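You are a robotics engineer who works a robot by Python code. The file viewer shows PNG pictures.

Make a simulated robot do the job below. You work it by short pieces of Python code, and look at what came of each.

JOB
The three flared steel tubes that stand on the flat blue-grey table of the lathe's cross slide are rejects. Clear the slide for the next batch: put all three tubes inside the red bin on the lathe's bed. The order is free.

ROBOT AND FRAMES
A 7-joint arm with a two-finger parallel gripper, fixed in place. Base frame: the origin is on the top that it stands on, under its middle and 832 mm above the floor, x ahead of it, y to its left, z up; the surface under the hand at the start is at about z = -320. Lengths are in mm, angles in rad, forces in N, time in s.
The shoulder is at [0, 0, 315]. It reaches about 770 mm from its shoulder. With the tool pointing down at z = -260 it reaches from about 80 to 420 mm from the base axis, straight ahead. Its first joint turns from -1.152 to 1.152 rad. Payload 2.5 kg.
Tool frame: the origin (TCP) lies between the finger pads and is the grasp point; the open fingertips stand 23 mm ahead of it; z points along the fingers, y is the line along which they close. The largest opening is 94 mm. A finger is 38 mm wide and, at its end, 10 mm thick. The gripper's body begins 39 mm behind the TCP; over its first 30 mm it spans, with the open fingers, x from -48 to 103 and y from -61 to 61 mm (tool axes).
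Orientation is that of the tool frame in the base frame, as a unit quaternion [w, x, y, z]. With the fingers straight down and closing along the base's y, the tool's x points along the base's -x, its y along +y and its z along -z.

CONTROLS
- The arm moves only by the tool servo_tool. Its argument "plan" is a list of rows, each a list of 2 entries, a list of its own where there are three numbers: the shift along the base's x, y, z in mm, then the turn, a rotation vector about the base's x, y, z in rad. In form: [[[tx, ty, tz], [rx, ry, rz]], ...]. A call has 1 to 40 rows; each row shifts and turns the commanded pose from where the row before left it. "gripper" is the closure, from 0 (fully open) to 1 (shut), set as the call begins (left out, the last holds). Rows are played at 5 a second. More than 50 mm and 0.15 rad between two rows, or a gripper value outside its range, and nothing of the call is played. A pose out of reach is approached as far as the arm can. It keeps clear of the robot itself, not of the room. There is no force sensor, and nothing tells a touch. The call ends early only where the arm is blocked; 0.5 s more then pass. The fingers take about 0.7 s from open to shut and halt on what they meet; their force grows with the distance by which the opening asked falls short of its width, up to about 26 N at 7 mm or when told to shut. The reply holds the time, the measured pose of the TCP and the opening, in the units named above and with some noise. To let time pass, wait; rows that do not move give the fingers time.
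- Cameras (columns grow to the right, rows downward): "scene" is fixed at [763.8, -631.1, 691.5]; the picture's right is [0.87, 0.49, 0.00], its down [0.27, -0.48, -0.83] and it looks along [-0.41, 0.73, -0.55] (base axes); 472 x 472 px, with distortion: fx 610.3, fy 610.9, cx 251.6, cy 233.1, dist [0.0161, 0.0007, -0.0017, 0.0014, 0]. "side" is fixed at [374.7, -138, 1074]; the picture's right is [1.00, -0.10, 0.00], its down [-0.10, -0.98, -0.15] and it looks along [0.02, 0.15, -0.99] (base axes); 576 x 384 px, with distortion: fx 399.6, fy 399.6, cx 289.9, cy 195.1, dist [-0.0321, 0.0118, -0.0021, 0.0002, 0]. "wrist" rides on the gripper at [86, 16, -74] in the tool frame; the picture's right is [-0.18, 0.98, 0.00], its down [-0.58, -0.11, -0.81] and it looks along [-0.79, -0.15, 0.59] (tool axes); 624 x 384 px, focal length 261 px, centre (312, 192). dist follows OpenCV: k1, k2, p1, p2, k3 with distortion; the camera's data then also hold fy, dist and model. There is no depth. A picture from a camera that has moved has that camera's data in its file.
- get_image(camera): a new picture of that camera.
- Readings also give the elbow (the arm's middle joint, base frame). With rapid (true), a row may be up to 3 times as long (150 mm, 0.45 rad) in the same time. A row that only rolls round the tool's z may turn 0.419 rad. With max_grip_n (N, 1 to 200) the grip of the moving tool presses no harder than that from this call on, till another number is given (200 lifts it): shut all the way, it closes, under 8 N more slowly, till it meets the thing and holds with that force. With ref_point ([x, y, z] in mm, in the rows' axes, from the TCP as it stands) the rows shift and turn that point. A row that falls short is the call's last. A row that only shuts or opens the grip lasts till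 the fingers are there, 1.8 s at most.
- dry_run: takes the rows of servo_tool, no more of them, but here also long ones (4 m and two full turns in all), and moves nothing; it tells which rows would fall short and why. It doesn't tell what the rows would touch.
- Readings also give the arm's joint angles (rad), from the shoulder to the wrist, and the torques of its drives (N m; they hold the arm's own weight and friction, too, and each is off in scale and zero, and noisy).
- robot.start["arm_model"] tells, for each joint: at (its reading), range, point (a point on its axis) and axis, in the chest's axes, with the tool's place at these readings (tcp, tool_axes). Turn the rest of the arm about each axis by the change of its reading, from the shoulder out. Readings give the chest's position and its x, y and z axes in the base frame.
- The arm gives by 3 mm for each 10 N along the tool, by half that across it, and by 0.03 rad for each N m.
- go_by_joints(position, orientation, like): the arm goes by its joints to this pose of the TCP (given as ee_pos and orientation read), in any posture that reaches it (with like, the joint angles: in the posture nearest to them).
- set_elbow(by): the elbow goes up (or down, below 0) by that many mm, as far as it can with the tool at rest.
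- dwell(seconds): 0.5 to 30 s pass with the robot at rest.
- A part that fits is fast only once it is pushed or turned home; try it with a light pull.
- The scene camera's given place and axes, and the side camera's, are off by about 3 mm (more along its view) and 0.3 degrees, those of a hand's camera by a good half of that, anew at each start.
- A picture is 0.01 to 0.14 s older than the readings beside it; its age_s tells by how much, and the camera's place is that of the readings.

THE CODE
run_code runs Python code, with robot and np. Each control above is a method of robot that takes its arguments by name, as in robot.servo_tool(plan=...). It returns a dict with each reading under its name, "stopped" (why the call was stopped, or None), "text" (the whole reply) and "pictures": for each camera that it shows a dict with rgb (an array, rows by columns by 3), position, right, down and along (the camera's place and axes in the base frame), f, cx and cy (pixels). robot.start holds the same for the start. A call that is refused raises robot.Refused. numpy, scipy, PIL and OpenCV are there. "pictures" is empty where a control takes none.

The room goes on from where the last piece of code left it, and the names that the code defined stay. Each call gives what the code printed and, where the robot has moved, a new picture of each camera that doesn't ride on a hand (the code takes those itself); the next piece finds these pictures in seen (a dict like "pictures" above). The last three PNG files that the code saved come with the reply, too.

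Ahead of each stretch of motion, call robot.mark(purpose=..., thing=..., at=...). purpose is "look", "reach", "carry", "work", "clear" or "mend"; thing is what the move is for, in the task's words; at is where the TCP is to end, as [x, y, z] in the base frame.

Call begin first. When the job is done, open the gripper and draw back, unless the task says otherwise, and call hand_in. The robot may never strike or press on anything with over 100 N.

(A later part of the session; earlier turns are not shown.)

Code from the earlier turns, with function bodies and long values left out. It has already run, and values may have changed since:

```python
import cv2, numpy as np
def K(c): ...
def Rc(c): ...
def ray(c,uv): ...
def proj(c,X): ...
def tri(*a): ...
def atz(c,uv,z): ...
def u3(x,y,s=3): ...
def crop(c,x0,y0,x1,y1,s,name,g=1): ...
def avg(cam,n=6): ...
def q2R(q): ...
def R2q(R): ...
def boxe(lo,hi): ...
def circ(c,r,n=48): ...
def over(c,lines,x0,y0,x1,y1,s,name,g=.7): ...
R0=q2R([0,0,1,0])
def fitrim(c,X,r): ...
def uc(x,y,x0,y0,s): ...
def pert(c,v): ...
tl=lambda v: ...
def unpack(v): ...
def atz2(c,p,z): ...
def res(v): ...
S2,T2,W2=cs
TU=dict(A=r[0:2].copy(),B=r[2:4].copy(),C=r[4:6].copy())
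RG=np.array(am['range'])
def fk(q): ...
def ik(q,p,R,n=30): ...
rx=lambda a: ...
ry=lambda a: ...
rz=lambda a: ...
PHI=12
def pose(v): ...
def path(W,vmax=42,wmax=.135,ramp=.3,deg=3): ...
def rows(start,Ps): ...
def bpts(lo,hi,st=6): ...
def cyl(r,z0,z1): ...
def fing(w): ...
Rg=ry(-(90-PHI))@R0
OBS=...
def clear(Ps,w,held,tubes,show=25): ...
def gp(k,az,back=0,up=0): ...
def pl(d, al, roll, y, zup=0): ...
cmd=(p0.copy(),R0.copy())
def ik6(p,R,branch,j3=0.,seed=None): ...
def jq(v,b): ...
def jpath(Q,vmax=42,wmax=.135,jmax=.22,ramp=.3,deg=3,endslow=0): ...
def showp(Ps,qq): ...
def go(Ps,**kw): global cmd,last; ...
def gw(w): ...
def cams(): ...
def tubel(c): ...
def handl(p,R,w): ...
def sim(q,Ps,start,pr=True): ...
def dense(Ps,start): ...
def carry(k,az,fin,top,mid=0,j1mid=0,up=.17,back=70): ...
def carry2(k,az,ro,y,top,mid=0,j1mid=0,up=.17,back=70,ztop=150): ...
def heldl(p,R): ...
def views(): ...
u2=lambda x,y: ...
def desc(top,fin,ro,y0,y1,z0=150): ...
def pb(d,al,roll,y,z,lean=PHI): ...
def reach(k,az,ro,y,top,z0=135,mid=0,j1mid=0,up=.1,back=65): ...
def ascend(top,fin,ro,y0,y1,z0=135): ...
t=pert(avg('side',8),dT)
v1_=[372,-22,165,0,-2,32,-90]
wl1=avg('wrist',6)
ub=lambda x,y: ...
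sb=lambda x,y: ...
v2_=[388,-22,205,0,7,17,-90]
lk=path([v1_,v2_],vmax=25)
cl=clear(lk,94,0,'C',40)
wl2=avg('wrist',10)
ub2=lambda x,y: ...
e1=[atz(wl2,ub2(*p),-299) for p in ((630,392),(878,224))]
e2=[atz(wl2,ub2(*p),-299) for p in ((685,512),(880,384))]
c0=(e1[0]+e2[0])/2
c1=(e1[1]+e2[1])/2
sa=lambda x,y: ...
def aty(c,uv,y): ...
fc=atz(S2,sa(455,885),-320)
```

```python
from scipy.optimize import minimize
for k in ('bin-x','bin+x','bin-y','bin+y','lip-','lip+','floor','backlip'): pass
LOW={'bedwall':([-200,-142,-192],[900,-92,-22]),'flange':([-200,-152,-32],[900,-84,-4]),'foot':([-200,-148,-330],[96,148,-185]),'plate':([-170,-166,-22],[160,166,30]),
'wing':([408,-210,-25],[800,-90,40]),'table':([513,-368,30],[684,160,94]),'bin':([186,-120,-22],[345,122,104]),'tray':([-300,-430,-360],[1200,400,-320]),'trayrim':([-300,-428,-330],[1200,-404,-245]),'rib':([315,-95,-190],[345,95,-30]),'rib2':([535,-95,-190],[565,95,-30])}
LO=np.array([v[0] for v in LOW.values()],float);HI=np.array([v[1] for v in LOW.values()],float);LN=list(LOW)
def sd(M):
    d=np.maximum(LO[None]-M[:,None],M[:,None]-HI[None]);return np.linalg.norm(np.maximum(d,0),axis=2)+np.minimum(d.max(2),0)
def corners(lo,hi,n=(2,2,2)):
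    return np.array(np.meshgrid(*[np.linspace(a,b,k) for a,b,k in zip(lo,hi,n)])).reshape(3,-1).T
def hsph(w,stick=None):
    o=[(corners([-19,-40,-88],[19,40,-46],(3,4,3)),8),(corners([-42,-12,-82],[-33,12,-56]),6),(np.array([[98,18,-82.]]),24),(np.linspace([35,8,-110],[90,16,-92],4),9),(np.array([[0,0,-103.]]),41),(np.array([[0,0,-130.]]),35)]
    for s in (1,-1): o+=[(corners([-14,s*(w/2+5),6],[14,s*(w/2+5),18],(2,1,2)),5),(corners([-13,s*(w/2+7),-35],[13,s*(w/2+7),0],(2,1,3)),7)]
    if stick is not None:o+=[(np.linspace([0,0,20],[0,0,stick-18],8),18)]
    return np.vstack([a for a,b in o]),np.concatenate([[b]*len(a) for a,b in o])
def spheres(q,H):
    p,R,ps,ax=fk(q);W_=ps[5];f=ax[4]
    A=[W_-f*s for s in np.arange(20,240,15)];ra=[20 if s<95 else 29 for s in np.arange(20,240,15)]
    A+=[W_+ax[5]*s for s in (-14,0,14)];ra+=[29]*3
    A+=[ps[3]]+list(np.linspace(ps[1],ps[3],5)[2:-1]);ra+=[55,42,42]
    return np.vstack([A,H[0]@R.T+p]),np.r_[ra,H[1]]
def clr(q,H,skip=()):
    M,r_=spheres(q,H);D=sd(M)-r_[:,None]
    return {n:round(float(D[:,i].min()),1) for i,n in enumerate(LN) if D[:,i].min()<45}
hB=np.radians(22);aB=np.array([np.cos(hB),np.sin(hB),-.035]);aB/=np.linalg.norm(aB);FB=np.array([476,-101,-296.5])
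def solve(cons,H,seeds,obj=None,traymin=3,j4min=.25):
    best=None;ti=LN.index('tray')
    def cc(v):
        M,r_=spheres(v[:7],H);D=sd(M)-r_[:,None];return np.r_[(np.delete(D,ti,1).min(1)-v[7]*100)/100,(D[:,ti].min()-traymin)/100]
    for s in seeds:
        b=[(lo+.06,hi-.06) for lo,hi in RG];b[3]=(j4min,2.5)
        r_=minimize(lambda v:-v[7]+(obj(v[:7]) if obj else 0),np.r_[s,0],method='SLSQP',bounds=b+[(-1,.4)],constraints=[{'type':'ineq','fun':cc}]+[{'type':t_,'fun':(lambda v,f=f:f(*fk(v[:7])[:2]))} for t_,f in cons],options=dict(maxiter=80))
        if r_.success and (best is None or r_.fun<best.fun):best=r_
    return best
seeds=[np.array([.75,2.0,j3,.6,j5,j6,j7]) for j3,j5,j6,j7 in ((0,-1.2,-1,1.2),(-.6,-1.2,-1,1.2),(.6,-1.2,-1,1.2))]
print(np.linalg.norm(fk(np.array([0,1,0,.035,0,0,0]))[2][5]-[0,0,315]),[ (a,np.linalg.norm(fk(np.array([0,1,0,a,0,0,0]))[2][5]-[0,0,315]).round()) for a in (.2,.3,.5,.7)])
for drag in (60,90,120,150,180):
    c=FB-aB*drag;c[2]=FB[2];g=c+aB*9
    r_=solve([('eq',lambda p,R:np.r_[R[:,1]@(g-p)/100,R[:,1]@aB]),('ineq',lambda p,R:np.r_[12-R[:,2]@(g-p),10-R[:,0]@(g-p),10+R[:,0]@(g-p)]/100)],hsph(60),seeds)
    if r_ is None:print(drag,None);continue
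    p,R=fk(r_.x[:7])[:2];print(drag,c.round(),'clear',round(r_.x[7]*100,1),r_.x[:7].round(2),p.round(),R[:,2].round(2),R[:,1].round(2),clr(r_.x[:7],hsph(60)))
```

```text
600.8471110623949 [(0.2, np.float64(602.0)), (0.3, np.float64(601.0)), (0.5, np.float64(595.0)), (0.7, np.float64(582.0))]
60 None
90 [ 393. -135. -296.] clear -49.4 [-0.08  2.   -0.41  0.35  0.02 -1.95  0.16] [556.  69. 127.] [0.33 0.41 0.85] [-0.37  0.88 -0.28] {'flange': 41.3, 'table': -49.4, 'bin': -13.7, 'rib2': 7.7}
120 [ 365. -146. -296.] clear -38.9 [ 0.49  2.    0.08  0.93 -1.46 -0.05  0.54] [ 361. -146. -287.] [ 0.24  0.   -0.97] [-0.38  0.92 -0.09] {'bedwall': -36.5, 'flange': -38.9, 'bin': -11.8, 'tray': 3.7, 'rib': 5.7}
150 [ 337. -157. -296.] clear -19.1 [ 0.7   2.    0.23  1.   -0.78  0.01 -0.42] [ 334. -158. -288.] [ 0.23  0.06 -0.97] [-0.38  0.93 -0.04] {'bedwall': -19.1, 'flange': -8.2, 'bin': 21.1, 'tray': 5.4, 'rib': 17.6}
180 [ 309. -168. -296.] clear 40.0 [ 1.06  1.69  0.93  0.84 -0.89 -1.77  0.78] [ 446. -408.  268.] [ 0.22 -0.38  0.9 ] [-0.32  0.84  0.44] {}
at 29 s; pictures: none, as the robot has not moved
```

```python
def solve(cons,H,seeds,obj=None,traymin=3,cap=.4):
    best=None;ti=LN.index('tray')
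    def cc(v):
        M,r_=spheres(v[:7],H);D=sd(M)-r_[:,None];return np.r_[(np.delete(D,ti,1).min(1)-v[7]*100)/100,(D[:,ti].min()-traymin)/100]
    for s in seeds:
        b=[(lo+.03,hi-.03) for lo,hi in RG];b[3]=(.3,2.5)
        r_=minimize(lambda v:-v[7]+(obj(v[:7]) if obj else 0),np.r_[s,0],method='SLSQP',bounds=b+[(-1,cap)],constraints=[{'type':'ineq','fun':cc}]+[{'type':t_,'fun':(lambda v,f=f:f(*fk(v[:7])[:2]))} for t_,f in cons],options=dict(maxiter=80))
        if r_.success and (best is None or r_.fun<best.fun):best=r_
    return best
def rep(tag,r_,H):
    if r_ is None:print(tag,None);return
    p,R,ps,_=fk(r_.x[:7]);print(tag,'clear',round(r_.x[7]*100,1),r_.x[:7].round(2),'tcp',p.round(),'W',ps[5].round(),'z',R[:,2].round(2),'y',R[:,1].round(2),clr(r_.x[:7],H))
seedsG=[np.array([.7,2.0,j3,1.0,j5,j6,j7]) for j3,j5,j6,j7 in ((0,-.8,-.3,-.3),(.3,.8,.3,-2))]
for c in ((337,-157),(310,-168),(345,-180),(330,-195),(340,-220),(300,-220)):
    g=np.r_[c,-296.5]+aB*9
    rep(c,solve([('eq',lambda p,R:np.r_[R[:,1]@(g-p)/100,R[:,1]@aB]),('ineq',lambda p,R:np.r_[14-R[:,2]@(g-p),10+R[:,2]@(g-p),10-R[:,0]@(g-p),10+R[:,0]@(g-p)]/100)],hsph(60),seedsG),hsph(60))
SL=160
def claw(p,R,SL=SL):
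    z=R[:,2];d=np.array([0,0,-1.])-z*(-z[2]);return p+z*SL+17.8*d/np.linalg.norm(d)
seedsS=[np.array([.75,2.0,j3,.9,j5,j6,j7]) for j3,j5,j6,j7 in ((0,-1.1,-1.2,2.2),(0,-1.1,-1.2,-.9))]
for drag in (0,50,100,150,200):
  for daz in (25,12):
    g=FB+aB*(36-drag);g[2]=-280
    rep((drag,daz),solve([('eq',lambda p,R:np.r_[(claw(p,R)-g)/100,R[2,0]]),('ineq',lambda p,R:np.r_[np.radians(22+daz)-np.arctan2(R[1,2],R[0,2])])],hsph(47,SL),seedsS),hsph(47,SL))
```

```text
(337, -157) clear -1.9 [ 0.63  2.03  0.    0.96 -1.46 -0.42  0.49] tcp [ 333. -159. -288.] W [ 267. -195. -134.] z [ 0.39  0.21 -0.9 ] y [-0.37  0.93  0.06] {'bedwall': -1.9, 'flange': 2.7, 'bin': 7.5, 'tray': 3.0, 'rib': 35.2}
(310, -168) clear 5.9 [ 0.69  2.03 -0.    0.88  1.1   0.49 -2.07] tcp [ 318. -168. -283.] W [ 272. -225. -128.] z [ 0.27  0.33 -0.91] y [-0.36  0.91  0.22] {'bedwall': 5.9, 'flange': 24.3, 'bin': 13.9, 'tray': 3.0}
(345, -180) clear 4.1 [ 0.67  2.03  0.05  0.97 -1.06 -0.38 -0.03] tcp [ 345. -179. -286.] W [ 265. -192. -135.] z [ 0.47  0.08 -0.88] y [-0.38  0.92 -0.12] {'bedwall': 4.1, 'flange': 4.1, 'bin': 10.5, 'tray': 3.0, 'rib': 42.0}
(330, -195) clear 19.6 [ 0.74  2.03  0.09  0.85 -2.25 -0.3   1.12] tcp [ 326. -197. -287.] W [ 281. -227. -124.] z [ 0.26  0.18 -0.95] y [-0.37  0.93  0.07] {'bedwall': 19.6, 'flange': 31.2, 'bin': 19.6, 'tray': 4.6}
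(340, -220) clear 26.6 [ 0.8   2.03  0.22  0.89 -1.83 -0.05  0.5 ] tcp [ 335. -220. -286.] W [ 283. -218. -124.] z [ 0.31 -0.01 -0.95] y [-0.38  0.92 -0.14] {'bedwall': 26.6, 'flange': 30.6, 'bin': 26.6, 'tray': 3.0}
(300, -220) clear 40.0 [ 0.91  2.03  0.11  0.96 -1.59 -0.32  0.26] tcp [ 294. -222. -288.] W [ 225. -243. -133.] z [ 0.41  0.12 -0.91] y [-0.38  0.93 -0.04] {'bedwall': 40.0, 'bin': 44.9, 'tray': 3.0}
(0, 25) clear -1.3 [ 0.74  2.03 -0.    0.66 -1.75 -1.07 -1.05] tcp [ 415. -176. -185.] W [ 306. -278. -100.] z [ 0.63  0.59 -0.5 ] y [-0.36 -0.34 -0.87] {'bedwall': -1.3, 'bin': 20.0}
(0, 12) clear -10.3 [ 0.75  2.03 -0.    0.83 -1.49 -1.09 -1.26] tcp [ 396. -164. -196.] W [ 267. -251. -123.] z [ 0.75  0.51 -0.43] y [-0.35 -0.24 -0.9 ] {'bedwall': -10.3, 'flange': 44.8, 'bin': 22.3}
(50, 25) clear 14.3 [ 0.88  2.03 -0.    0.8  -1.71 -1.14 -1.23] tcp [ 358. -192. -194.] W [ 238. -290. -119.] z [ 0.7   0.57 -0.44] y [-0.34 -0.28 -0.9 ] {'bedwall': 14.3, 'bin': 42.6}
(50, 12) clear 9.7 [ 0.89  2.03 -0.    0.9  -1.58 -1.15 -1.33] tcp [ 348. -184. -199.] W [ 218. -271. -129.] z [ 0.76  0.51 -0.41] y [-0.34 -0.23 -0.91] {'bedwall': 9.7, 'bin': 44.6}
(100, 25) clear 27.3 [ 0.99  2.03 -0.    0.75 -1.92 -1.2  -1.19] tcp [ 321. -219. -191.] W [ 212. -325. -114.] z [ 0.64  0.62 -0.46] y [-0.33 -0.32 -0.89] {'bedwall': 27.3}
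(100, 12) clear 26.1 [ 1.04  2.03 -0.    0.93 -1.71 -1.18 -1.38] tcp [ 301. -203. -200.] W [ 171. -291. -133.] z [ 0.76  0.51 -0.4 ] y [-0.33 -0.22 -0.92] {'bedwall': 26.1}
(150, 25) clear 38.7 [ 1.09  2.03 -0.1   0.84 -1.83 -1.28 -1.31] tcp [ 266. -233. -196.] W [ 149. -334. -123.] z [ 0.69  0.59 -0.43] y [-0.32 -0.28 -0.9 ] {'bedwall': 38.7}
(150, 12) clear 37.3 [ 1.09  2.03 -0.13  0.95 -1.66 -1.29 -1.42] tcp [ 254. -222. -200.] W [ 124. -310. -132.] z [ 0.76  0.51 -0.4 ] y [-0.33 -0.22 -0.92] {'bedwall': 37.3}
(200, 25) clear 40.0 [ 0.92  2.03 -0.5   0.93 -1.45 -1.49  1.76] tcp [ 227. -251. -187.] W [ 117. -353. -105.] z [ 0.65  0.59 -0.48] y [0.36 0.33 0.88] {}
(200, 12) clear 40.0 [ 0.91  2.01 -0.47  1.1  -1.32 -1.49 -1.48] tcp [ 214. -237. -190.] W [  88. -321. -110.] z [ 0.73  0.49 -0.47] y [-0.39 -0.26 -0.88] {}
at 29 s; pictures: none, as the robot has not moved
```

```python
LOW['bedwall']=([-200,-143,-188],[900,-92,-22]);LO=np.array([v[0] for v in LOW.values()],float);HI=np.array([v[1] for v in LOW.values()],float)
def hs2(SL,w=36):
    M,r_=hsph(w);return np.vstack([M,np.linspace([0,0,20],[0,0,SL-35],9),[[0,0,SL-15]]]),np.r_[r_,[18]*9,24]
def claw(p,R,SL):
    z=R[:,2];d=np.array([0,0,-1.])-z*(-z[2]);return p+z*SL+23.5*d/np.linalg.norm(d)
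seedsS=[np.array([.75,2.0,0,.8,1.4,1.1,2.0])]
for SL in (155,165):
  for drag,daz,dz in ((0,30,0),(0,22,0),(0,15,0),(0,22,8),(40,15,0),(80,8,0)):
    g=FB+aB*(31-drag);g[2]=-280+dz
    rep((SL,drag,daz,dz),solve([('eq',lambda p,R:np.r_[(claw(p,R,SL)-g)/100,R[2,0]]),('ineq',lambda p,R:np.r_[np.radians(22+daz)-np.arctan2(R[1,2],R[0,2])])],hs2(SL),seedsS),hs2(SL))
E=3;ZG=197
TUBE=np.vstack([cyl(17.8,93-ZG,239-ZG),cyl(23.5,250-ZG,268-ZG)]);TUBE_T=TUBE@Rg+[0,0,E]
OBS['wing']=([410,-208,-50],[515,-90,40])
for k in ('bin-x','bin+x','bin-y','bin+y','lip-','lip+','floor','backlip'):
    lo,hi=OBS[k]
qn=np.array(last['joint angles'])
qp=jq(gp('C',14,60,6),-1);qa=jq(gp('C',14,115,40),-1);print(qp,qa,jq(gp('C',14),-1))
m2=qn*.7+qa*.3;m1=qn*.35+qa*.65
m2[[0,1,2,3,4,5,6]]=[.15,.32,-.15,2.0,0,.35,.9];m1[:]=[.35,.42,0,2.1,-.3,-.45,.55]
inC,qq=jpath([qn,m2,m1,qa,qp],jmax=.24)
print(fk(qn)[0]-cmd[0])
o=sim(qn,inC,cmd);print(clear(dense(inC,cmd),56,0,'C',40))
gC=path([gp('C',14,60,6),gp('C',14,25,2),gp('C',14)],vmax=22);print(clear(gC,56,0,'C',25))
print(robot.dry_run(plan=rows(cmd,inC+gC))['text'])
```

```text
(155, 0, 30, 0) clear -1.7 [ 0.73  2.03 -0.    0.64  1.37  1.08  2.11] tcp [ 417. -175. -182.] W [ 312. -279.  -97.] z [ 0.62  0.61 -0.5 ] y [-0.36 -0.35 -0.87] {'bedwall': -1.7, 'bin': 19.2, 'tray': 43.9}
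(155, 0, 22, 0) clear -2.0 [ 0.73  2.03 -0.    0.65  1.38  1.08  2.1 ] tcp [ 416. -175. -183.] W [ 309. -278.  -98.] z [ 0.62  0.6  -0.5 ] y [-0.36 -0.34 -0.87] {'bedwall': -2.0, 'bin': 19.5, 'tray': 43.8}
(155, 0, 15, 0) clear -7.8 [ 0.75  2.03 -0.    0.78  1.58  1.09  1.94] tcp [ 401. -167. -191.] W [ 279. -260. -117.] z [ 0.72  0.54 -0.44] y [-0.35 -0.26 -0.9 ] {'bedwall': -7.8, 'bin': 22.0, 'tray': 43.7}
(155, 0, 22, 8) clear -3.3 [0.77 2.03 0.03 0.7  1.42 1.1  2.04] tcp [ 409. -174. -182.] W [ 294. -276. -106.] z [ 0.67  0.59 -0.45] y [-0.33 -0.3  -0.9 ] {'bedwall': -3.3, 'bin': 24.1, 'rib2': 39.3}
(155, 40, 15, 0) clear 8.6 [ 0.86  2.03 -0.    0.83  1.51  1.14  1.88] tcp [ 363. -183. -194.] W [ 239. -277. -123.] z [ 0.73  0.55 -0.42] y [-0.33 -0.25 -0.91] {'bedwall': 8.6, 'bin': 38.7, 'tray': 43.6}
(155, 80, 8, 0) clear 14.2 [ 0.99  2.03 -0.    0.99  1.58  1.19  1.7 ] tcp [ 314. -187. -201.] W [ 176. -266. -137.] z [ 0.8   0.46 -0.37] y [-0.32 -0.19 -0.93] {'bedwall': 14.2, 'tray': 43.4}
(165, 0, 30, 0) clear 2.1 [ 0.77  2.03 -0.    0.72  1.46  1.11  2.01] tcp [ 400. -178. -185.] W [ 284. -278. -109.] z [ 0.68  0.58 -0.45] y [-0.34 -0.29 -0.89] {'bedwall': 2.1, 'bin': 25.2, 'tray': 43.7}
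(165, 0, 22, 0) clear 2.1 [ 0.77  2.03 -0.    0.72  1.46  1.11  2.01] tcp [ 400. -178. -185.] W [ 284. -278. -109.] z [ 0.68  0.58 -0.45] y [-0.34 -0.29 -0.89] {'bedwall': 2.1, 'bin': 25.2, 'tray': 43.7}
(165, 0, 15, 0) clear -1.2 [ 0.78  2.03 -0.    0.79  1.56  1.12  1.93] tcp [ 393. -174. -189.] W [ 269. -267. -118.] z [ 0.72  0.55 -0.42] y [-0.33 -0.25 -0.91] {'bedwall': -1.2, 'bin': 26.3, 'tray': 43.6}
(165, 0, 22, 8) clear -0.9 [ 0.79  2.03 -0.    0.79  1.56  1.15  1.92] tcp [ 391. -175. -185.] W [ 265. -270. -118.] z [ 0.73  0.55 -0.39] y [-0.31 -0.24 -0.92] {'bedwall': -0.9, 'bin': 28.0, 'rib2': 40.2}
(165, 40, 15, 0) clear 13.0 [ 0.89  2.03 -0.    0.84  1.48  1.16  1.87] tcp [ 355. -190. -192.] W [ 229. -284. -124.] z [ 0.73  0.55 -0.4 ] y [-0.32 -0.24 -0.92] {'bedwall': 13.0, 'bin': 44.2, 'tray': 43.5}
(165, 80, 8, 0) clear 19.4 [ 1.02  2.03 -0.    1.    1.55  1.2   1.69] tcp [ 305. -192. -199.] W [ 166. -272. -137.] z [ 0.81  0.47 -0.36] y [-0.31 -0.18 -0.93] {'bedwall': 19.4, 'tray': 43.3}
[ 0.205  0.81   0.     1.912 -0.533 -0.99   0.213] [ 0.276  0.627  0.     2.135 -0.6   -1.039  0.215] [ 0.145  0.927  0.     1.658 -0.514 -0.857  0.269]
[ 1.343  0.734 -0.496]
0 [388. -29. 212.] [-0.22  0.47 -0.51  1.96  0.73  0.85  0.78] [157.  21. 571.]
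1 [389. -43. 212.] [-0.23  0.47 -0.54  1.96  0.69  0.8   0.76] [156.  22. 572.]
2 [391. -65. 213.] [-0.24  0.46 -0.57  1.97  0.62  0.72  0.72] [153.  23. 573.]
3 [397. -85. 216.] [-0.25  0.45 -0.59  1.98  0.58  0.63  0.67] [151.  23. 575.]
4 [ 404. -103.  221.] [-0.24  0.44 -0.6   1.99  0.55  0.53  0.6 ] [148.  21. 576.]
5 [ 413. -118.  226.] [-0.22  0.43 -0.58  2.    0.53  0.42  0.51] [146.  18. 578.]
6 [ 422. -129.  232.] [-0.18  0.42 -0.54  2.01  0.54  0.31  0.4 ] [144.  11. 579.]
7 [ 432. -138.  238.] [-0.08  0.4  -0.44  2.02  0.56  0.2   0.26] [141.   0. 581.]
8 [ 442. -143.  243.] [ 0.09  0.39 -0.25  2.04  0.58  0.07  0.11] [136. -18. 583.]
9 [ 451. -146.  246.] [ 0.33  0.39  0.03  2.05  0.52 -0.06  0.02] [131. -44. 582.]
10 [ 460. -145.  248.] [ 0.53  0.41  0.25  2.06  0.37 -0.18  0.02] [129. -67. 579.]
11 [ 468. -141.  249.] [ 0.64  0.45  0.38  2.07  0.21 -0.28  0.03] [129. -84. 574.]
12 [ 475. -135.  249.] [ 0.71  0.49  0.46  2.08  0.06 -0.38  0.03] [132. -97. 568.]
13 [ 482. -125.  248.] [ 0.75  0.53  0.51  2.09 -0.07 -0.47  0.02] [ 136. -108.  561.]
14 [ 487. -113.  246.] [ 0.77  0.57  0.54  2.1  -0.19 -0.56  0.  ] [ 141. -117.  554.]
15 [492. -97. 243.] [ 0.78  0.62  0.56  2.1  -0.3  -0.64 -0.03] [ 148. -125.  545.]
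16 [498. -79. 238.] [ 0.77  0.68  0.56  2.09 -0.41 -0.72 -0.07] [ 159. -133.  534.]
17 [509. -60. 229.] [ 0.74  0.76  0.56  2.05 -0.5  -0.79 -0.11] [ 175. -139.  517.]
18 [525. -44. 215.] [ 0.69  0.84  0.55  1.98 -0.54 -0.81 -0.15] [ 194. -142.  497.]
19 [537. -38. 206.] [ 0.66  0.89  0.55  1.93 -0.54 -0.81 -0.17] [ 204. -141.  485.]
20 [541. -37. 203.] [ 0.65  0.91  0.54  1.91 -0.54 -0.81 -0.17] [ 208. -141.  482.]
{('fing', 'post'): (22.2, 41), ('fing', 'bolts'): (33.3, 40), ('fing', 'C'): (28.2, 41), ('fing', 'slide'): (32.3, 41), ('hand', 'slide'): (38.5, 41), ('fing', 'plate'): (39.9, 41)}
{('fing', 'post'): (7.7, 3), ('fing', 'C'): (10.2, 2), ('hand', 'post'): (13.4, 3), ('hand', 'table'): (10.2, 3), ('hand', 'bolts'): (20.8, 3), ('fing', 'slide'): (20.1, 3), ('hand', 'slide'): (24.0, 3), ('hand', 'C'): (18.1, 3)}
every row is in reach
at 29 s; pictures: scene, side
```

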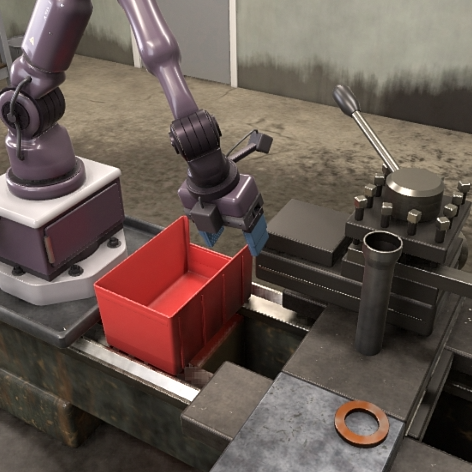

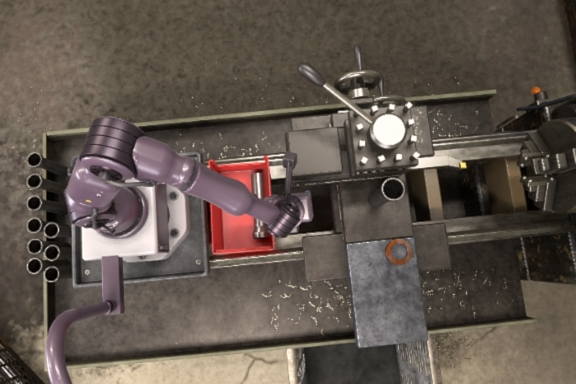

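```python
for SL,s_,daz,dz,roll in ((163,31,20,0,18),(163,31,20,8,18),(163,25,20,3,18),(163,31,20,0,28),(155,31,20,0,18)):
    g=FB+aB*s_;g[2]=-280+dz
    rep((SL,s_,daz,dz,roll),solve([('eq',lambda p,R:np.r_[(claw(p,R,SL)-g)/100,R[2,0]+.89*np.sin(np.radians(roll))]),('ineq',lambda p,R:np.r_[np.radians(22+daz)-np.arctan2(R[1,2],R[0,2])])],hs2(SL),seedsS),hs2(SL))
qa=jq(gp('C',14,105,35),-1)
m2=np.array([-.1,.36,-.25,2.0,.15,.35,.75]);m1=np.array([.05,.45,-.1,2.08,-.15,-.45,.4])
inC,qq=jpath([qn,m2,m1,qa,qp],jmax=.24)
o=sim(qn,inC,cmd);print(clear(dense(inC,cmd),56,0,'C',40))
print(robot.dry_run(plan=rows(cmd,inC+gC))['text'])
```

```text
(163, 31, 20, 0, 18) clear 1.5 [0.78 2.03 0.   0.8  1.59 1.11 2.22] tcp [ 393. -171. -191.] W [ 267. -262. -120.] z [ 0.74  0.53 -0.41] y [-0.5   0.01 -0.87] {'bedwall': 1.5, 'bin': 25.6, 'tray': 43.6}
(163, 31, 20, 8, 18) clear -2.1 [ 0.79  2.03 -0.    0.88  1.7   1.16  2.12] tcp [ 383. -165. -191.] W [ 249. -250. -128.] z [ 0.79  0.49 -0.37] y [-0.45  0.06 -0.89] {'bedwall': -2.1, 'bin': 27.2, 'rib2': 40.8}
(163, 25, 20, 3, 18) clear 2.5 [ 0.79  2.03 -0.    0.76  1.51  1.13  2.26] tcp [ 391. -178. -187.] W [ 270. -274. -115.] z [ 0.71  0.57 -0.42] y [-0.5  -0.01 -0.86] {'bedwall': 2.5, 'bin': 28.0}
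(163, 31, 20, 0, 28) clear 1.7 [ 0.78  2.03 -0.    0.83  1.63  1.12  2.36] tcp [ 390. -169. -192.] W [ 262. -258. -123.] z [ 0.75  0.52 -0.41] y [-0.56  0.17 -0.81] {'bedwall': 1.7, 'bin': 25.7, 'tray': 43.6}
(155, 31, 20, 0, 18) clear -0.2 [ 0.75  2.03 -0.    0.73  1.51  1.09  2.31] tcp [ 406. -170. -189.] W [ 289. -267. -111.] z [ 0.69  0.57 -0.45] y [-0.53 -0.04 -0.85] {'bedwall': -0.2, 'bin': 21.4, 'tray': 43.8}
0 [389. -26. 212.] [-0.22  0.47 -0.51  1.96  0.74  0.85  0.78] [157.  22. 571.]
1 [390. -31. 211.] [-0.24  0.47 -0.52  1.96  0.7   0.8   0.76] [156.  24. 572.]
2 [395. -40. 211.] [-0.27  0.46 -0.53  1.97  0.64  0.73  0.72] [154.  27. 573.]
3 [401. -49. 212.] [-0.29  0.46 -0.54  1.98  0.6   0.65  0.67] [151.  30. 574.]
4 [409. -56. 214.] [-0.3   0.45 -0.55  1.99  0.56  0.56  0.61] [150.  32. 575.]
5 [419. -62. 217.] [-0.3   0.45 -0.54  1.99  0.53  0.47  0.55] [148.  32. 575.]
6 [429. -67. 221.] [-0.29  0.44 -0.52  2.    0.52  0.37  0.47] [147.  30. 576.]
7 [440. -71. 225.] [-0.26  0.43 -0.47  2.01  0.51  0.27  0.37] [146.  26. 577.]
8 [451. -74. 229.] [-0.19  0.42 -0.39  2.02  0.51  0.16  0.27] [146.  18. 578.]
9 [461. -75. 233.] [-0.08  0.42 -0.25  2.03  0.5   0.04  0.16] [146.   4. 578.]
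10 [471. -76. 236.] [ 0.08  0.42 -0.07  2.04  0.42 -0.08  0.1 ] [147. -13. 578.]
11 [481. -76. 239.] [ 0.21  0.44  0.08  2.05  0.3  -0.2   0.09] [149. -30. 575.]
12 [489. -75. 241.] [ 0.3   0.46  0.17  2.06  0.16 -0.31  0.09] [153. -42. 571.]
13 [495. -73. 241.] [ 0.36  0.5   0.23  2.07  0.02 -0.42  0.09] [157. -53. 566.]
14 [500. -70. 241.] [ 0.41  0.53  0.27  2.07 -0.11 -0.52  0.09] [163. -63. 560.]
15 [504. -65. 239.] [ 0.45  0.57  0.29  2.08 -0.24 -0.63  0.08] [170. -72. 553.]
16 [508. -59. 235.] [ 0.47  0.62  0.3   2.07 -0.36 -0.74  0.07] [178. -82. 544.]
17 [513. -51. 228.] [ 0.49  0.69  0.31  2.05 -0.47 -0.83  0.05] [190. -91. 530.]
18 [525. -43. 216.] [ 0.48  0.77  0.31  1.98 -0.54 -0.89  0.03] [206. -98. 512.]
19 [537. -38. 206.] [ 0.46  0.82  0.3   1.93 -0.55 -0.9   0.02] [216. -99. 500.]
20 [541. -37. 203.] [ 0.46  0.84  0.3   1.91 -0.55 -0.89  0.01] [219. -99. 496.]
{('hand', 'plate'): (36.0, 26), ('hand', 'slide'): (36.0, 30), ('fing', 'post'): (22.2, 41), ('fing', 'bolts'): (33.2, 39), ('fing', 'C'): (28.2, 41), ('fing', 'slide'): (32.3, 41), ('fing', 'plate'): (39.9, 41)}
every row is in reach
at 29 s; pictures: scene, side
```

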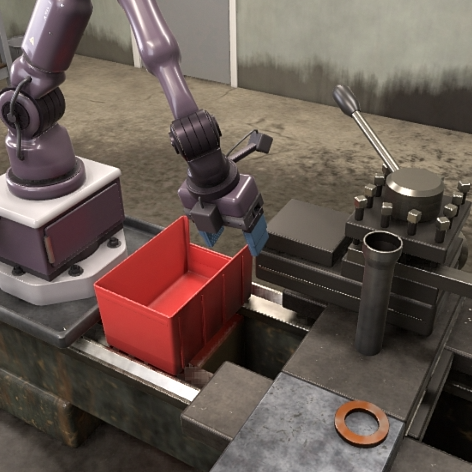

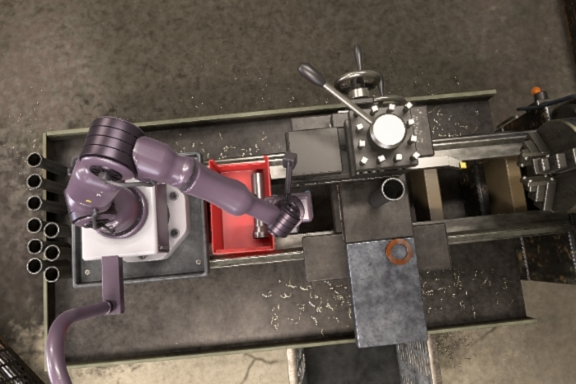

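```python
robot.mark(purpose='mend',thing='third flared steel tube (to turn over and use as a rake for the fallen one)',at=pose(gp('C',14))[0].round(1).tolist())
go(inC,gripper=gw(56))
s,t,w=cams()
over(w,tubel(TU['C'])[:4],0,0,624,384,2,'a.png');H=handl(np.array(last['ee_pos']),q2R(last['orientation']),last['width'])
over(t,H,290,130,430,250,8,'b.png');over(s,H,230,190,450,400,6,'c.png')
```

```text
None 33.1 pos [536.8, -37.2, 203.0] err [-0.9  0.3 -0.6] [-0.002  0.003  0.002] w 55.7 q [0.499, 0.853, 0.358, 1.909, -0.548, -0.873, -0.026] elbow [216.8, -107.3, 491.4]
at 33 s; pictures: scene, side, a.png, b.png, c.png
```

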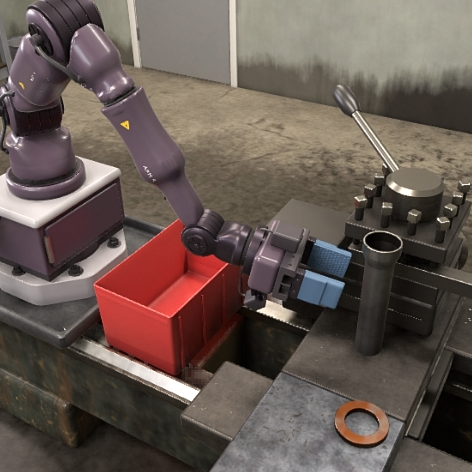

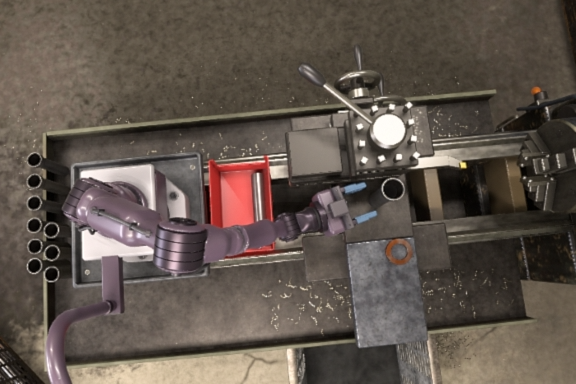

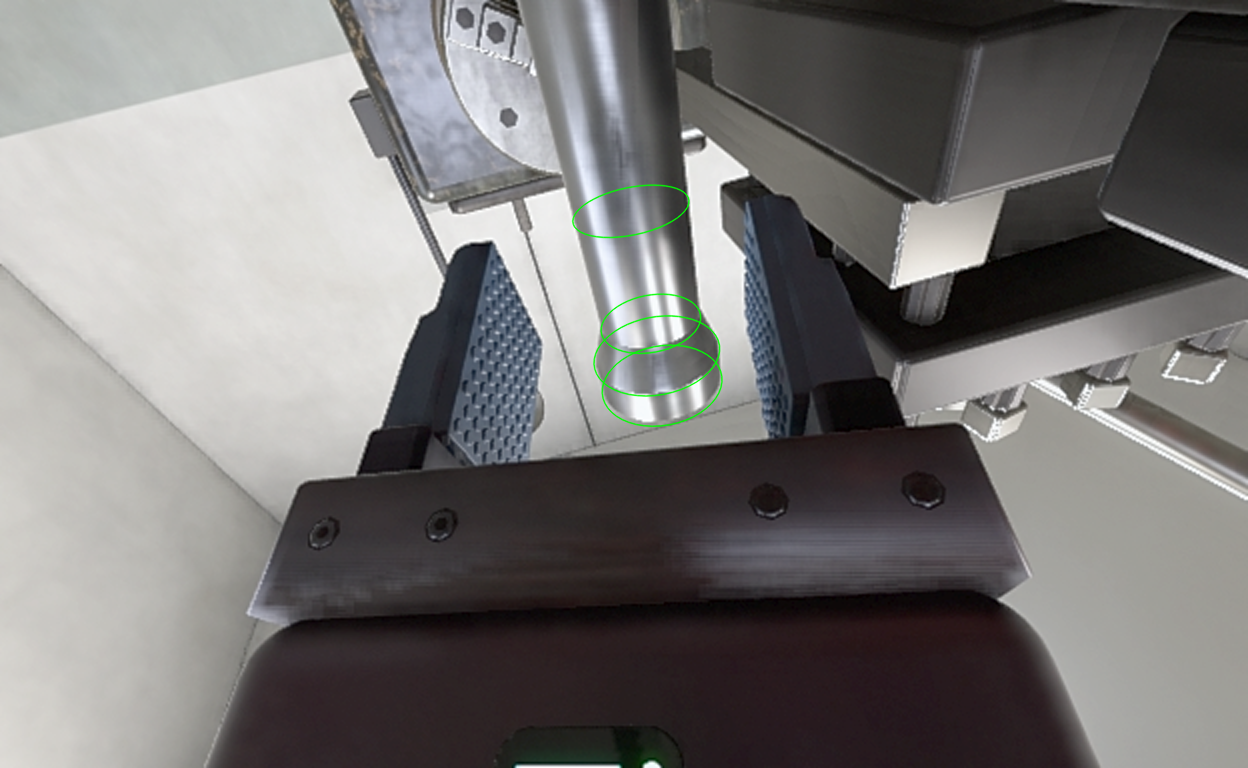

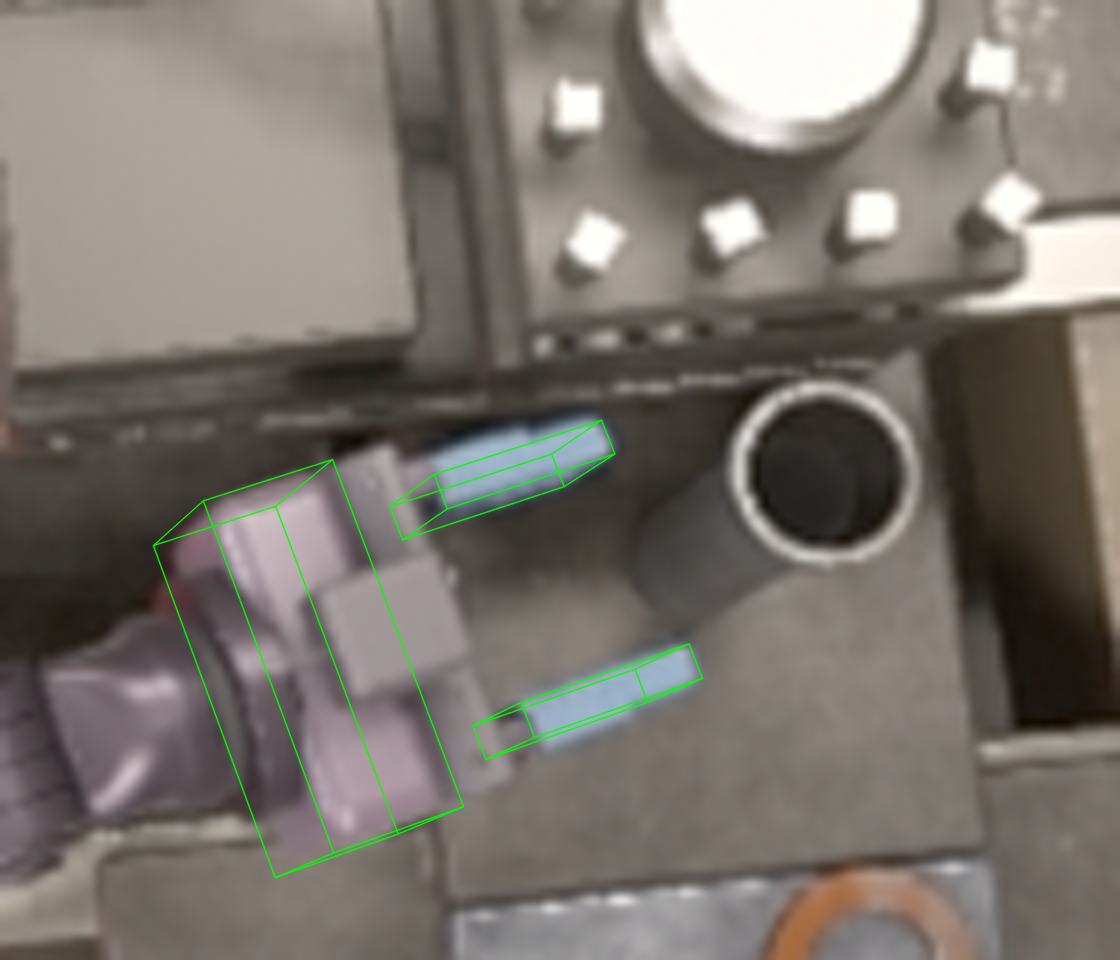

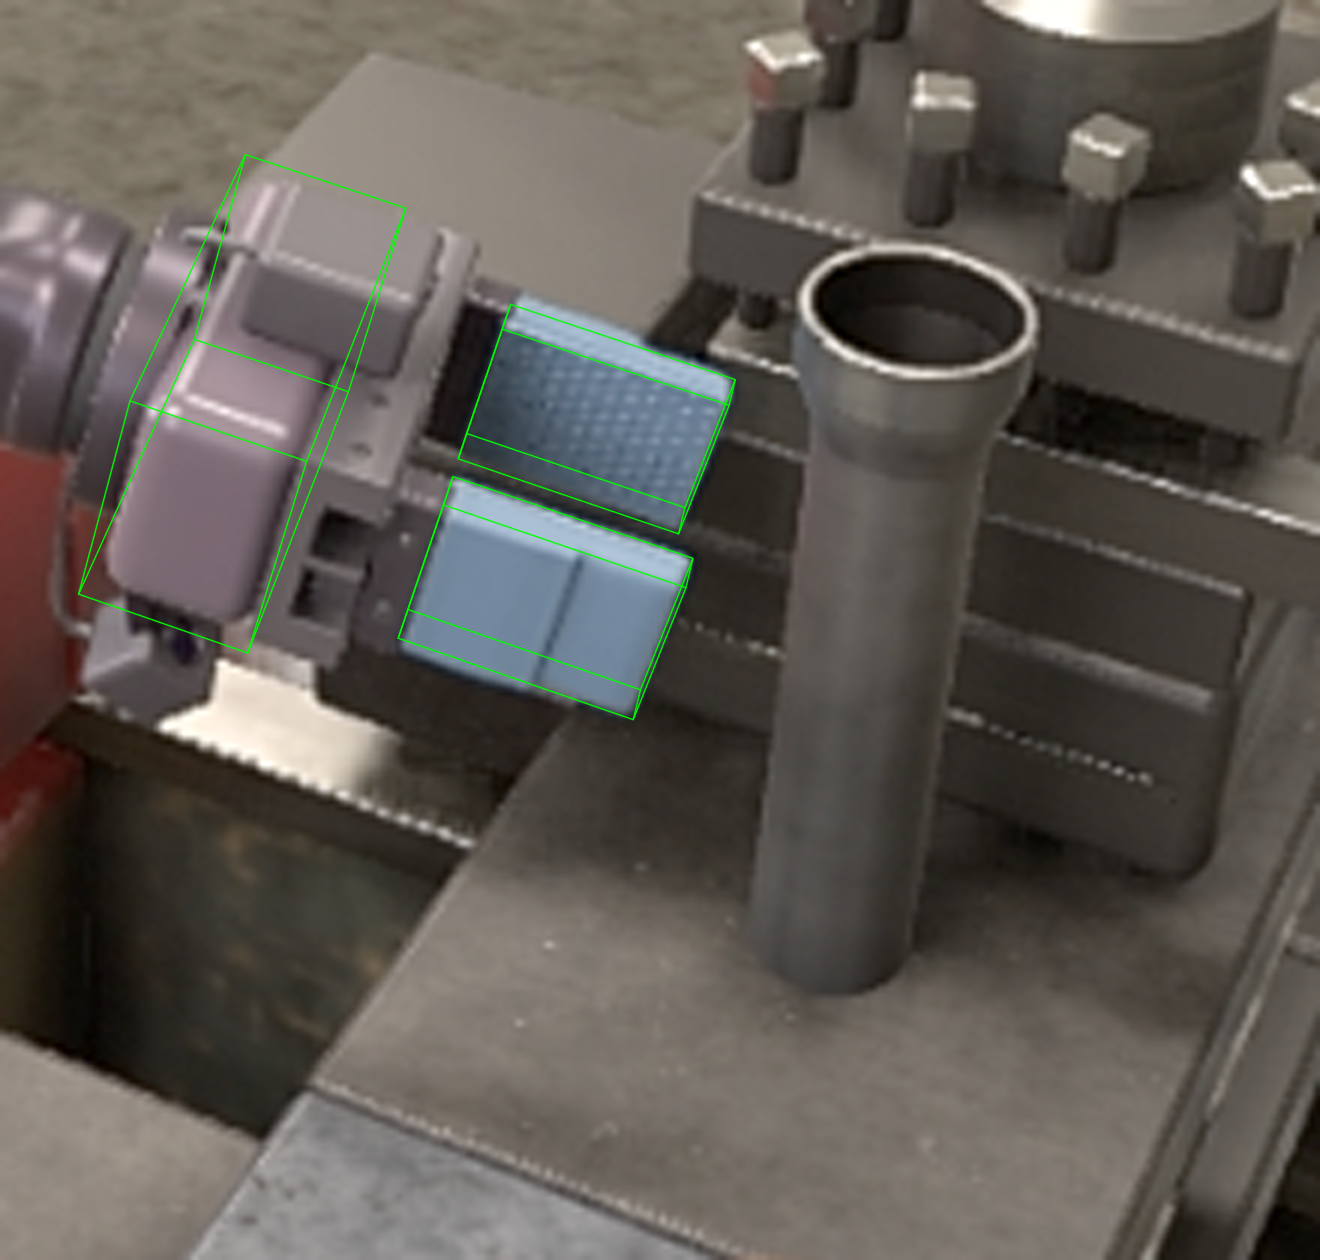

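```python
pose0=pose
def poseF(v):
    x,y,z,az,psi=v
    R=rz(az)@rx(psi)@ry(-(90-PHI))@R0
    return np.array([x,y,z])-E*R[:,2],R
def pathf(W,posef,**kw):
    global pose
    pose=posef
    try:return path(W,**kw)
    finally:pose=pose0
SD=np.array([552,-165.]);cx,cy=TU['C']
Wf=[[cx,cy,ZG,14,0],[cx-2,cy-3,ZG+30,14,0],[580,-80,ZG+52,5,15],[560,-150,ZG+55,-8,70],[555,-170,ZG+50,-22,130],[*SD,ZG+25,-32,180],[*SD,164+22,-32,180]]
fl=pathf(Wf,poseF,vmax=30,wmax=.135,ramp=.2)
o=sim(last['joint angles'],gC+fl,cmd);print(len(fl),clear(dense(fl,gC[-1]),36,1,'',35))
dn=pathf([[*SD,186,-32,180],[*SD,164.5,-32,180]],poseF,vmax=8);print(clear(dn,56,0,'',35));sim(o[-1],dn,fl[-1])
print(robot.dry_run(plan=rows(cmd,gC[-1:]+fl+dn[-1:]))['text'])
```

```text
0 [554. -34. 201.] [ 0.48  0.88  0.36  1.86 -0.54 -0.85 -0.02] [ 223. -106.  488.]
1 [571. -29. 200.] [ 0.46  0.91  0.36  1.78 -0.54 -0.81 -0.02] [ 231. -103.  479.]
2 [588. -25. 198.] [ 0.43  0.94  0.37  1.71 -0.53 -0.77 -0.01] [ 238. -100.  470.]
3 [599. -22. 197.] [ 0.42  0.97  0.37  1.66 -0.53 -0.74 -0.  ] [243. -97. 464.]
4 [598. -23. 203.] [ 0.42  0.95  0.37  1.67 -0.53 -0.73  0.  ] [240. -97. 468.]
5 [595. -31. 220.] [ 0.45  0.91  0.39  1.69 -0.54 -0.71  0.05] [ 231. -101.  480.]
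6 [589. -50. 235.] [ 0.52  0.87  0.43  1.72 -0.54 -0.69  0.15] [ 218. -112.  490.]
7 [584. -67. 241.] [ 0.58  0.86  0.47  1.74 -0.54 -0.68  0.25] [ 209. -123.  493.]
8 [580. -81. 245.] [ 0.64  0.86  0.51  1.75 -0.55 -0.68  0.35] [ 202. -134.  493.]
9 [576. -94. 247.] [ 0.7   0.87  0.55  1.76 -0.56 -0.68  0.45] [ 196. -146.  492.]
10 [ 573. -104.  249.] [ 0.75  0.88  0.59  1.76 -0.56 -0.68  0.55] [ 190. -157.  489.]
11 [ 570. -114.  250.] [ 0.8   0.9   0.64  1.77 -0.57 -0.69  0.64] [ 184. -167.  484.]
12 [ 568. -122.  250.] [ 0.85  0.92  0.68  1.77 -0.57 -0.7   0.73] [ 179. -178.  479.]
13 [ 566. -130.  251.] [ 0.89  0.95  0.72  1.77 -0.57 -0.71  0.81] [ 175. -188.  473.]
14 [ 564. -137.  251.] [ 0.93  0.98  0.76  1.77 -0.57 -0.73  0.88] [ 171. -197.  466.]
15 [ 562. -143.  251.] [ 0.96  1.01  0.79  1.78 -0.56 -0.74  0.96] [ 167. -206.  458.]
16 [ 561. -148.  250.] [ 0.99  1.04  0.83  1.78 -0.54 -0.77  1.02] [ 164. -214.  450.]
17 [ 560. -152.  250.] [ 1.02  1.08  0.87  1.78 -0.53 -0.79  1.09] [ 161. -222.  440.]
18 [ 559. -156.  249.] [ 1.04  1.12  0.9   1.79 -0.51 -0.82  1.15] [ 159. -229.  430.]
19 [ 558. -159.  249.] [ 1.06  1.16  0.94  1.79 -0.49 -0.86  1.2 ] [ 157. -235.  419.]
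20 [ 557. -161.  247.] [ 1.08  1.21  0.97  1.79 -0.47 -0.89  1.26] [ 156. -241.  407.]
21 [ 556. -163.  246.] [ 1.09  1.25  1.01  1.79 -0.46 -0.93  1.31] [ 155. -246.  395.]
22 [ 556. -164.  244.] [ 1.1   1.3   1.04  1.79 -0.45 -0.98  1.37] [ 155. -250.  381.]
23 [ 555. -165.  242.] [ 1.1   1.36  1.07  1.79 -0.44 -1.02  1.42] [ 155. -253.  366.]
24 [ 555. -166.  240.] [ 1.1   1.41  1.11  1.78 -0.44 -1.06  1.48] [ 156. -255.  351.]
25 [ 554. -166.  237.] [ 1.1   1.47  1.14  1.78 -0.44 -1.11  1.54] [ 157. -256.  335.]
26 [ 554. -166.  234.] [ 1.1   1.52  1.18  1.77 -0.44 -1.16  1.6 ] [ 159. -256.  319.]
27 [ 553. -166.  230.] [ 1.09  1.58  1.21  1.75 -0.45 -1.2   1.66] [ 161. -254.  302.]
28 [ 553. -166.  223.] [ 1.08  1.64  1.24  1.74 -0.47 -1.25  1.73] [ 164. -251.  285.]
29 [ 552. -166.  215.] [ 1.06  1.7   1.26  1.72 -0.5  -1.29  1.81] [ 166. -246.  267.]
30 [ 552. -165.  202.] [ 1.05  1.76  1.27  1.69 -0.53 -1.32  1.88] [ 169. -241.  251.]
31 [ 552. -165.  190.] [ 1.04  1.79  1.27  1.66 -0.55 -1.33  1.91] [ 170. -238.  242.]
32 [ 552. -165.  186.] [ 1.04  1.8   1.26  1.66 -0.56 -1.33  1.92] [ 170. -237.  240.]
29 {('hand', 'table'): (12.0, 0), ('hand', 'slide'): (24.4, 0), ('hand', 'plate'): (33.5, 0), ('hand', 'post'): (13.9, 0), ('hand', 'bolts'): (19.7, 1), ('fing', 'slide'): (27.4, 0), ('fing', 'post'): (18.0, 0), ('fing', 'bolts'): (29.8, 2), ('tube', 'table'): (3.1, 0), ('tube', 'slide'): (28.9, 0), ('tube', 'post'): (28.3, 0), ('tube', 'bolts'): (32.4, 0), ('hand', 'bin+x'): (14.6, 57), ('hand', 'backlip'): (21.1, 57), ('hand', 'bin-y'): (26.3, 57)}
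{('hand', 'table'): (10.4, 3), ('hand', 'bin+x'): (4.8, 3), ('hand', 'bin-y'): (18.2, 3), ('hand', 'backlip'): (12.3, 3)}
0 [ 552. -165.  181.] [ 1.03  1.8   1.25  1.65 -0.57 -1.33  1.93] [ 170. -236.  237.]
1 [ 552. -165.  175.] [ 1.03  1.82  1.25  1.63 -0.58 -1.33  1.94] [ 171. -235.  234.]
2 [ 552. -165.  169.] [ 1.03  1.83  1.24  1.62 -0.59 -1.33  1.95] [ 171. -233.  231.]
3 [ 552. -165.  164.] [ 1.02  1.83  1.23  1.61 -0.6  -1.33  1.96] [ 171. -232.  229.]
every row is in reach
at 33 s; pictures: scene, side
```

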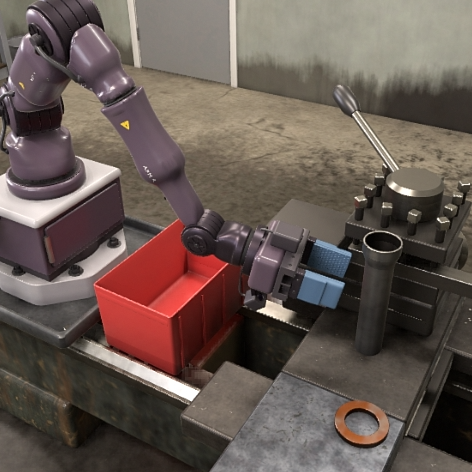

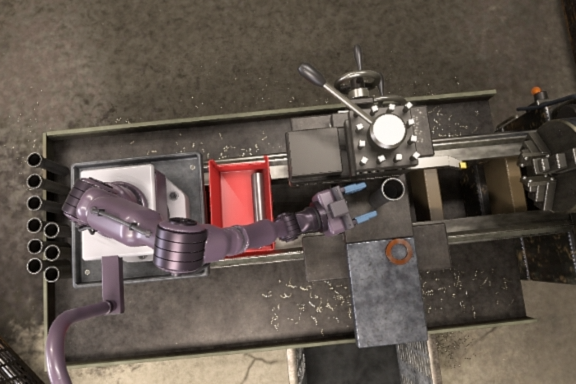

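```python
def armclear(qs_,extra={}):
    best={}
    B=dict(OBS);B.update(LOW);B.update(extra);B['mast']=([-60,-300,60],[45,-95,260])
    for i,q in enumerate(qs_):
        M,r_=spheres(q,(np.zeros((0,3)),np.zeros(0)))
        for n,(lo,hi) in B.items():
            d=np.maximum(np.array(lo)-M,M-np.array(hi));D=(np.linalg.norm(np.maximum(d,0),axis=1)+np.minimum(d.max(1),0)-r_).min()
            if D<best.get(n,(50,))[0]:best[n]=(round(float(D),1),i)
    return best
for az,sg in ((0,1),(-12,1),(0,-1)):
    Wf=[[cx,cy,ZG,14,0],[cx-2,cy-3,ZG+30,14,0],[580,-80,ZG+52,10,15*sg],[560,-150,ZG+55,6+az/3,70*sg],[555,-170,ZG+50,2+az*.7,130*sg],[*SD,ZG+25,az,180*sg],[*SD,164+22,az,180*sg]]
    fl=pathf(Wf,poseF,vmax=30,wmax=.135,ramp=.2);dn=pathf([[*SD,186,az,180],[*SD,164.5,az,180]],poseF,vmax=8)
    o=sim(last['joint angles'],gC+fl+dn,cmd,False);print(az,sg,len(fl),o[-1].round(2),o.max(0).round(2),fk(o[-1])[2][3].round(),armclear(o),clear(dn,56,0,'',35))
```

```text
0 1 28 [ 1.19  1.7   1.11  1.61 -1.06 -0.81  2.53] [ 1.21  1.7   1.15  1.86 -0.53 -0.62  2.53] [ 132. -266.  263.] {'mast': (-6.1, 35), 'bin+x': (31.1, 35), 'bin-y': (31.1, 35), 'backlip': (31.1, 35), 'bin': (29.3, 35)} {('hand', 'table'): (14.4, 3), ('hand', 'bin+x'): (3.4, 3), ('hand', 'bin-y'): (3.4, 3), ('hand', 'backlip'): (3.4, 3)}
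-12 1 28 [ 1.17  1.8   1.19  1.65 -0.84 -0.95  2.19] [ 1.2   1.8   1.23  1.86 -0.53 -0.63  2.19] [ 136. -258.  237.] {'mast': (-14.1, 35), 'bin+x': (19.1, 35), 'bin-y': (19.1, 35), 'backlip': (19.1, 35), 'bin': (17.8, 35), 'ped': (41.3, 35)} {('hand', 'table'): (13.5, 3), ('hand', 'bin+x'): (10.0, 3), ('hand', 'bin-y'): (10.0, 3), ('hand', 'backlip'): (10.0, 0)}
0 -1 28 [-0.07  1.34 -0.62  1.61  0.04 -1.55 -2.53] [ 0.48  1.34  0.37  1.86  0.04 -0.72  0.  ] [297.   5. 362.] {'bin+x': (26.5, 35), 'bin-y': (26.5, 35), 'backlip': (26.5, 35), 'bin': (24.6, 35)} {('hand', 'table'): (14.4, 3), ('hand', 'bin+x'): (3.4, 3), ('hand', 'bin-y'): (3.4, 3), ('hand', 'backlip'): (3.4, 3)}
at 33 s; pictures: none, as the robot has not moved
```

```python
BODY=np.vstack([bpts([-25,-47,-58],[25,47,-39]),bpts([-27,-49,-96],[27,49,-58]),bpts([-48,-18,-88],[-27,18,-50]),cyl(41,-110,-96),cyl(35,-140,-110),cyl(38,-203,-140),bpts([70,-8,-110],[118,42,-72]),bpts([80,-8,-72],[105,42,-58]),bpts([30,0,-125],[90,30,-95])])
for SD,az in (([552,-175.],-14),([552,-175.],-24),([558,-150.],-24)):
    Wf=[[cx,cy,ZG,14,0],[cx-2,cy-3,ZG+30,14,0],[580,-80,ZG+52,5,15],[562,-150,ZG+55,az*.6,70],[555,-170,ZG+50,az*.9,130],[*SD,ZG+25,az,180],[*SD,164+22,az,180]]
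    fl=pathf(Wf,poseF,vmax=30,wmax=.135,ramp=.2);dn=pathf([[*SD,186,az,180],[*SD,164.5,az,180]],poseF,vmax=8)
    o=sim(jq(gp('C',14,60,6),-1),gC+fl+dn,cmd,False);print(az,len(fl),o[-1].round(2),o.max(0).round(2),fk(o[-1])[2][3].round(),armclear(o),clear(dn,56,0,'',35))
```

```text
-14 28 [ 0.96  1.45  0.82  1.64 -0.59 -1.23  2.53] [ 0.98  1.45  0.85  1.86 -0.52 -0.8   2.53] [ 189. -234.  332.] {'bin+x': (22.3, 35), 'bin-y': (22.3, 35), 'backlip': (22.3, 35), 'bin': (21.3, 35), 'mast': (38.3, 35)} {('hand', 'table'): (13.2, 3), ('hand', 'bin+x'): (21.3, 0), ('hand', 'bin-y'): (21.3, 0), ('hand', 'backlip'): (21.3, 0)}
-24 29 [ 0.89  1.46  0.83  1.63 -0.4  -1.37  2.41] [ 0.92  1.46  0.87  1.86 -0.32 -0.8   2.41] [ 204. -221.  329.] {'bin+x': (22.3, 36), 'bin-y': (22.3, 36), 'backlip': (22.3, 36), 'bin': (22.3, 36), 'mast': (42.0, 36)} {('hand', 'table'): (11.8, 3), ('hand', 'bin+x'): (15.2, 3), ('hand', 'bin-y'): (15.2, 3), ('hand', 'backlip'): (15.2, 3)}
-24 29 [ 0.84  1.47  0.85  1.63 -0.37 -1.41  2.38] [ 0.88  1.47  0.88  1.86 -0.29 -0.8   2.38] [ 215. -210.  326.] {'bin+x': (28.2, 36), 'bin-y': (31.7, 36), 'backlip': (29.7, 36), 'bin': (28.2, 36), 'mast': (45.1, 36)} {('hand', 'table'): (10.4, 3), ('hand', 'bin+x'): (17.8, 3), ('hand', 'bin-y'): (19.8, 3), ('hand', 'backlip'): (17.9, 3)}
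at 33 s; pictures: none, as the robot has not moved
```

```python
r_=robot.set_elbow(by=30);print(r_['text'])
go(gC)
tq0=np.array(last['joint torques'])
assert np.linalg.norm(np.array(last['ee_pos'])-cmd[0])<4
go([cmd]*3,gripper=1.0);print(last['joint torques'])
s,t,w=cams()
p,R=np.array(last['ee_pos']),q2R(last['orientation'])
over(w,heldl(p,R)[:4],0,0,624,384,2,'a.png');H=handl(p,R,last['width'])+heldl(p,R)
over(s,H,230,190,450,400,6,'c.png')
```

```text
clock: 33.8
ee_pos: [536.8, -37.0, 203.2]
orientation: [0.623, -0.096, 0.772, 0.076]
width: 55.7
joint angles: [0.368, 0.826, 0.197, 1.909, -0.546, -0.925, 0.084]
joint torques: [0.14, -11.2, 1.35, -3.23, 0.18, -1.12, 0.05]
elbow: [225.5, -80.1, 499.2]
out of reach, approached as far as the arm can: row 1
chest position: [-0.7, -0.5, 315.9]
chest axes: [[1.0, 0.0, 0.0], [0.0, 1.0, 0.0], [0.0, 0.0, 1.0]]
None 35.1 pos [595.8, -23.9, 195.9] err [-0.1 -0.9 -1.7] [-0.002  0.004 -0.   ] w 55.7 q [0.305, 0.944, 0.215, 1.655, -0.531, -0.787, 0.115] elbow [249.0, -73.2, 469.9]
None 36.0 pos [596.0, -24.3, 195.9] err [ 0.1 -1.3 -1.7] [ 0.002 -0.004 -0.001] w 35.5 q [0.309, 0.948, 0.216, 1.653, -0.531, -0.796, 0.115] elbow [249.2, -74.3, 468.8]
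[0.16, -12.7, 1.5, -4.15, 0.14, -1.07, 0.0]
at 36 s; pictures: scene, side, a.png, c.png
```

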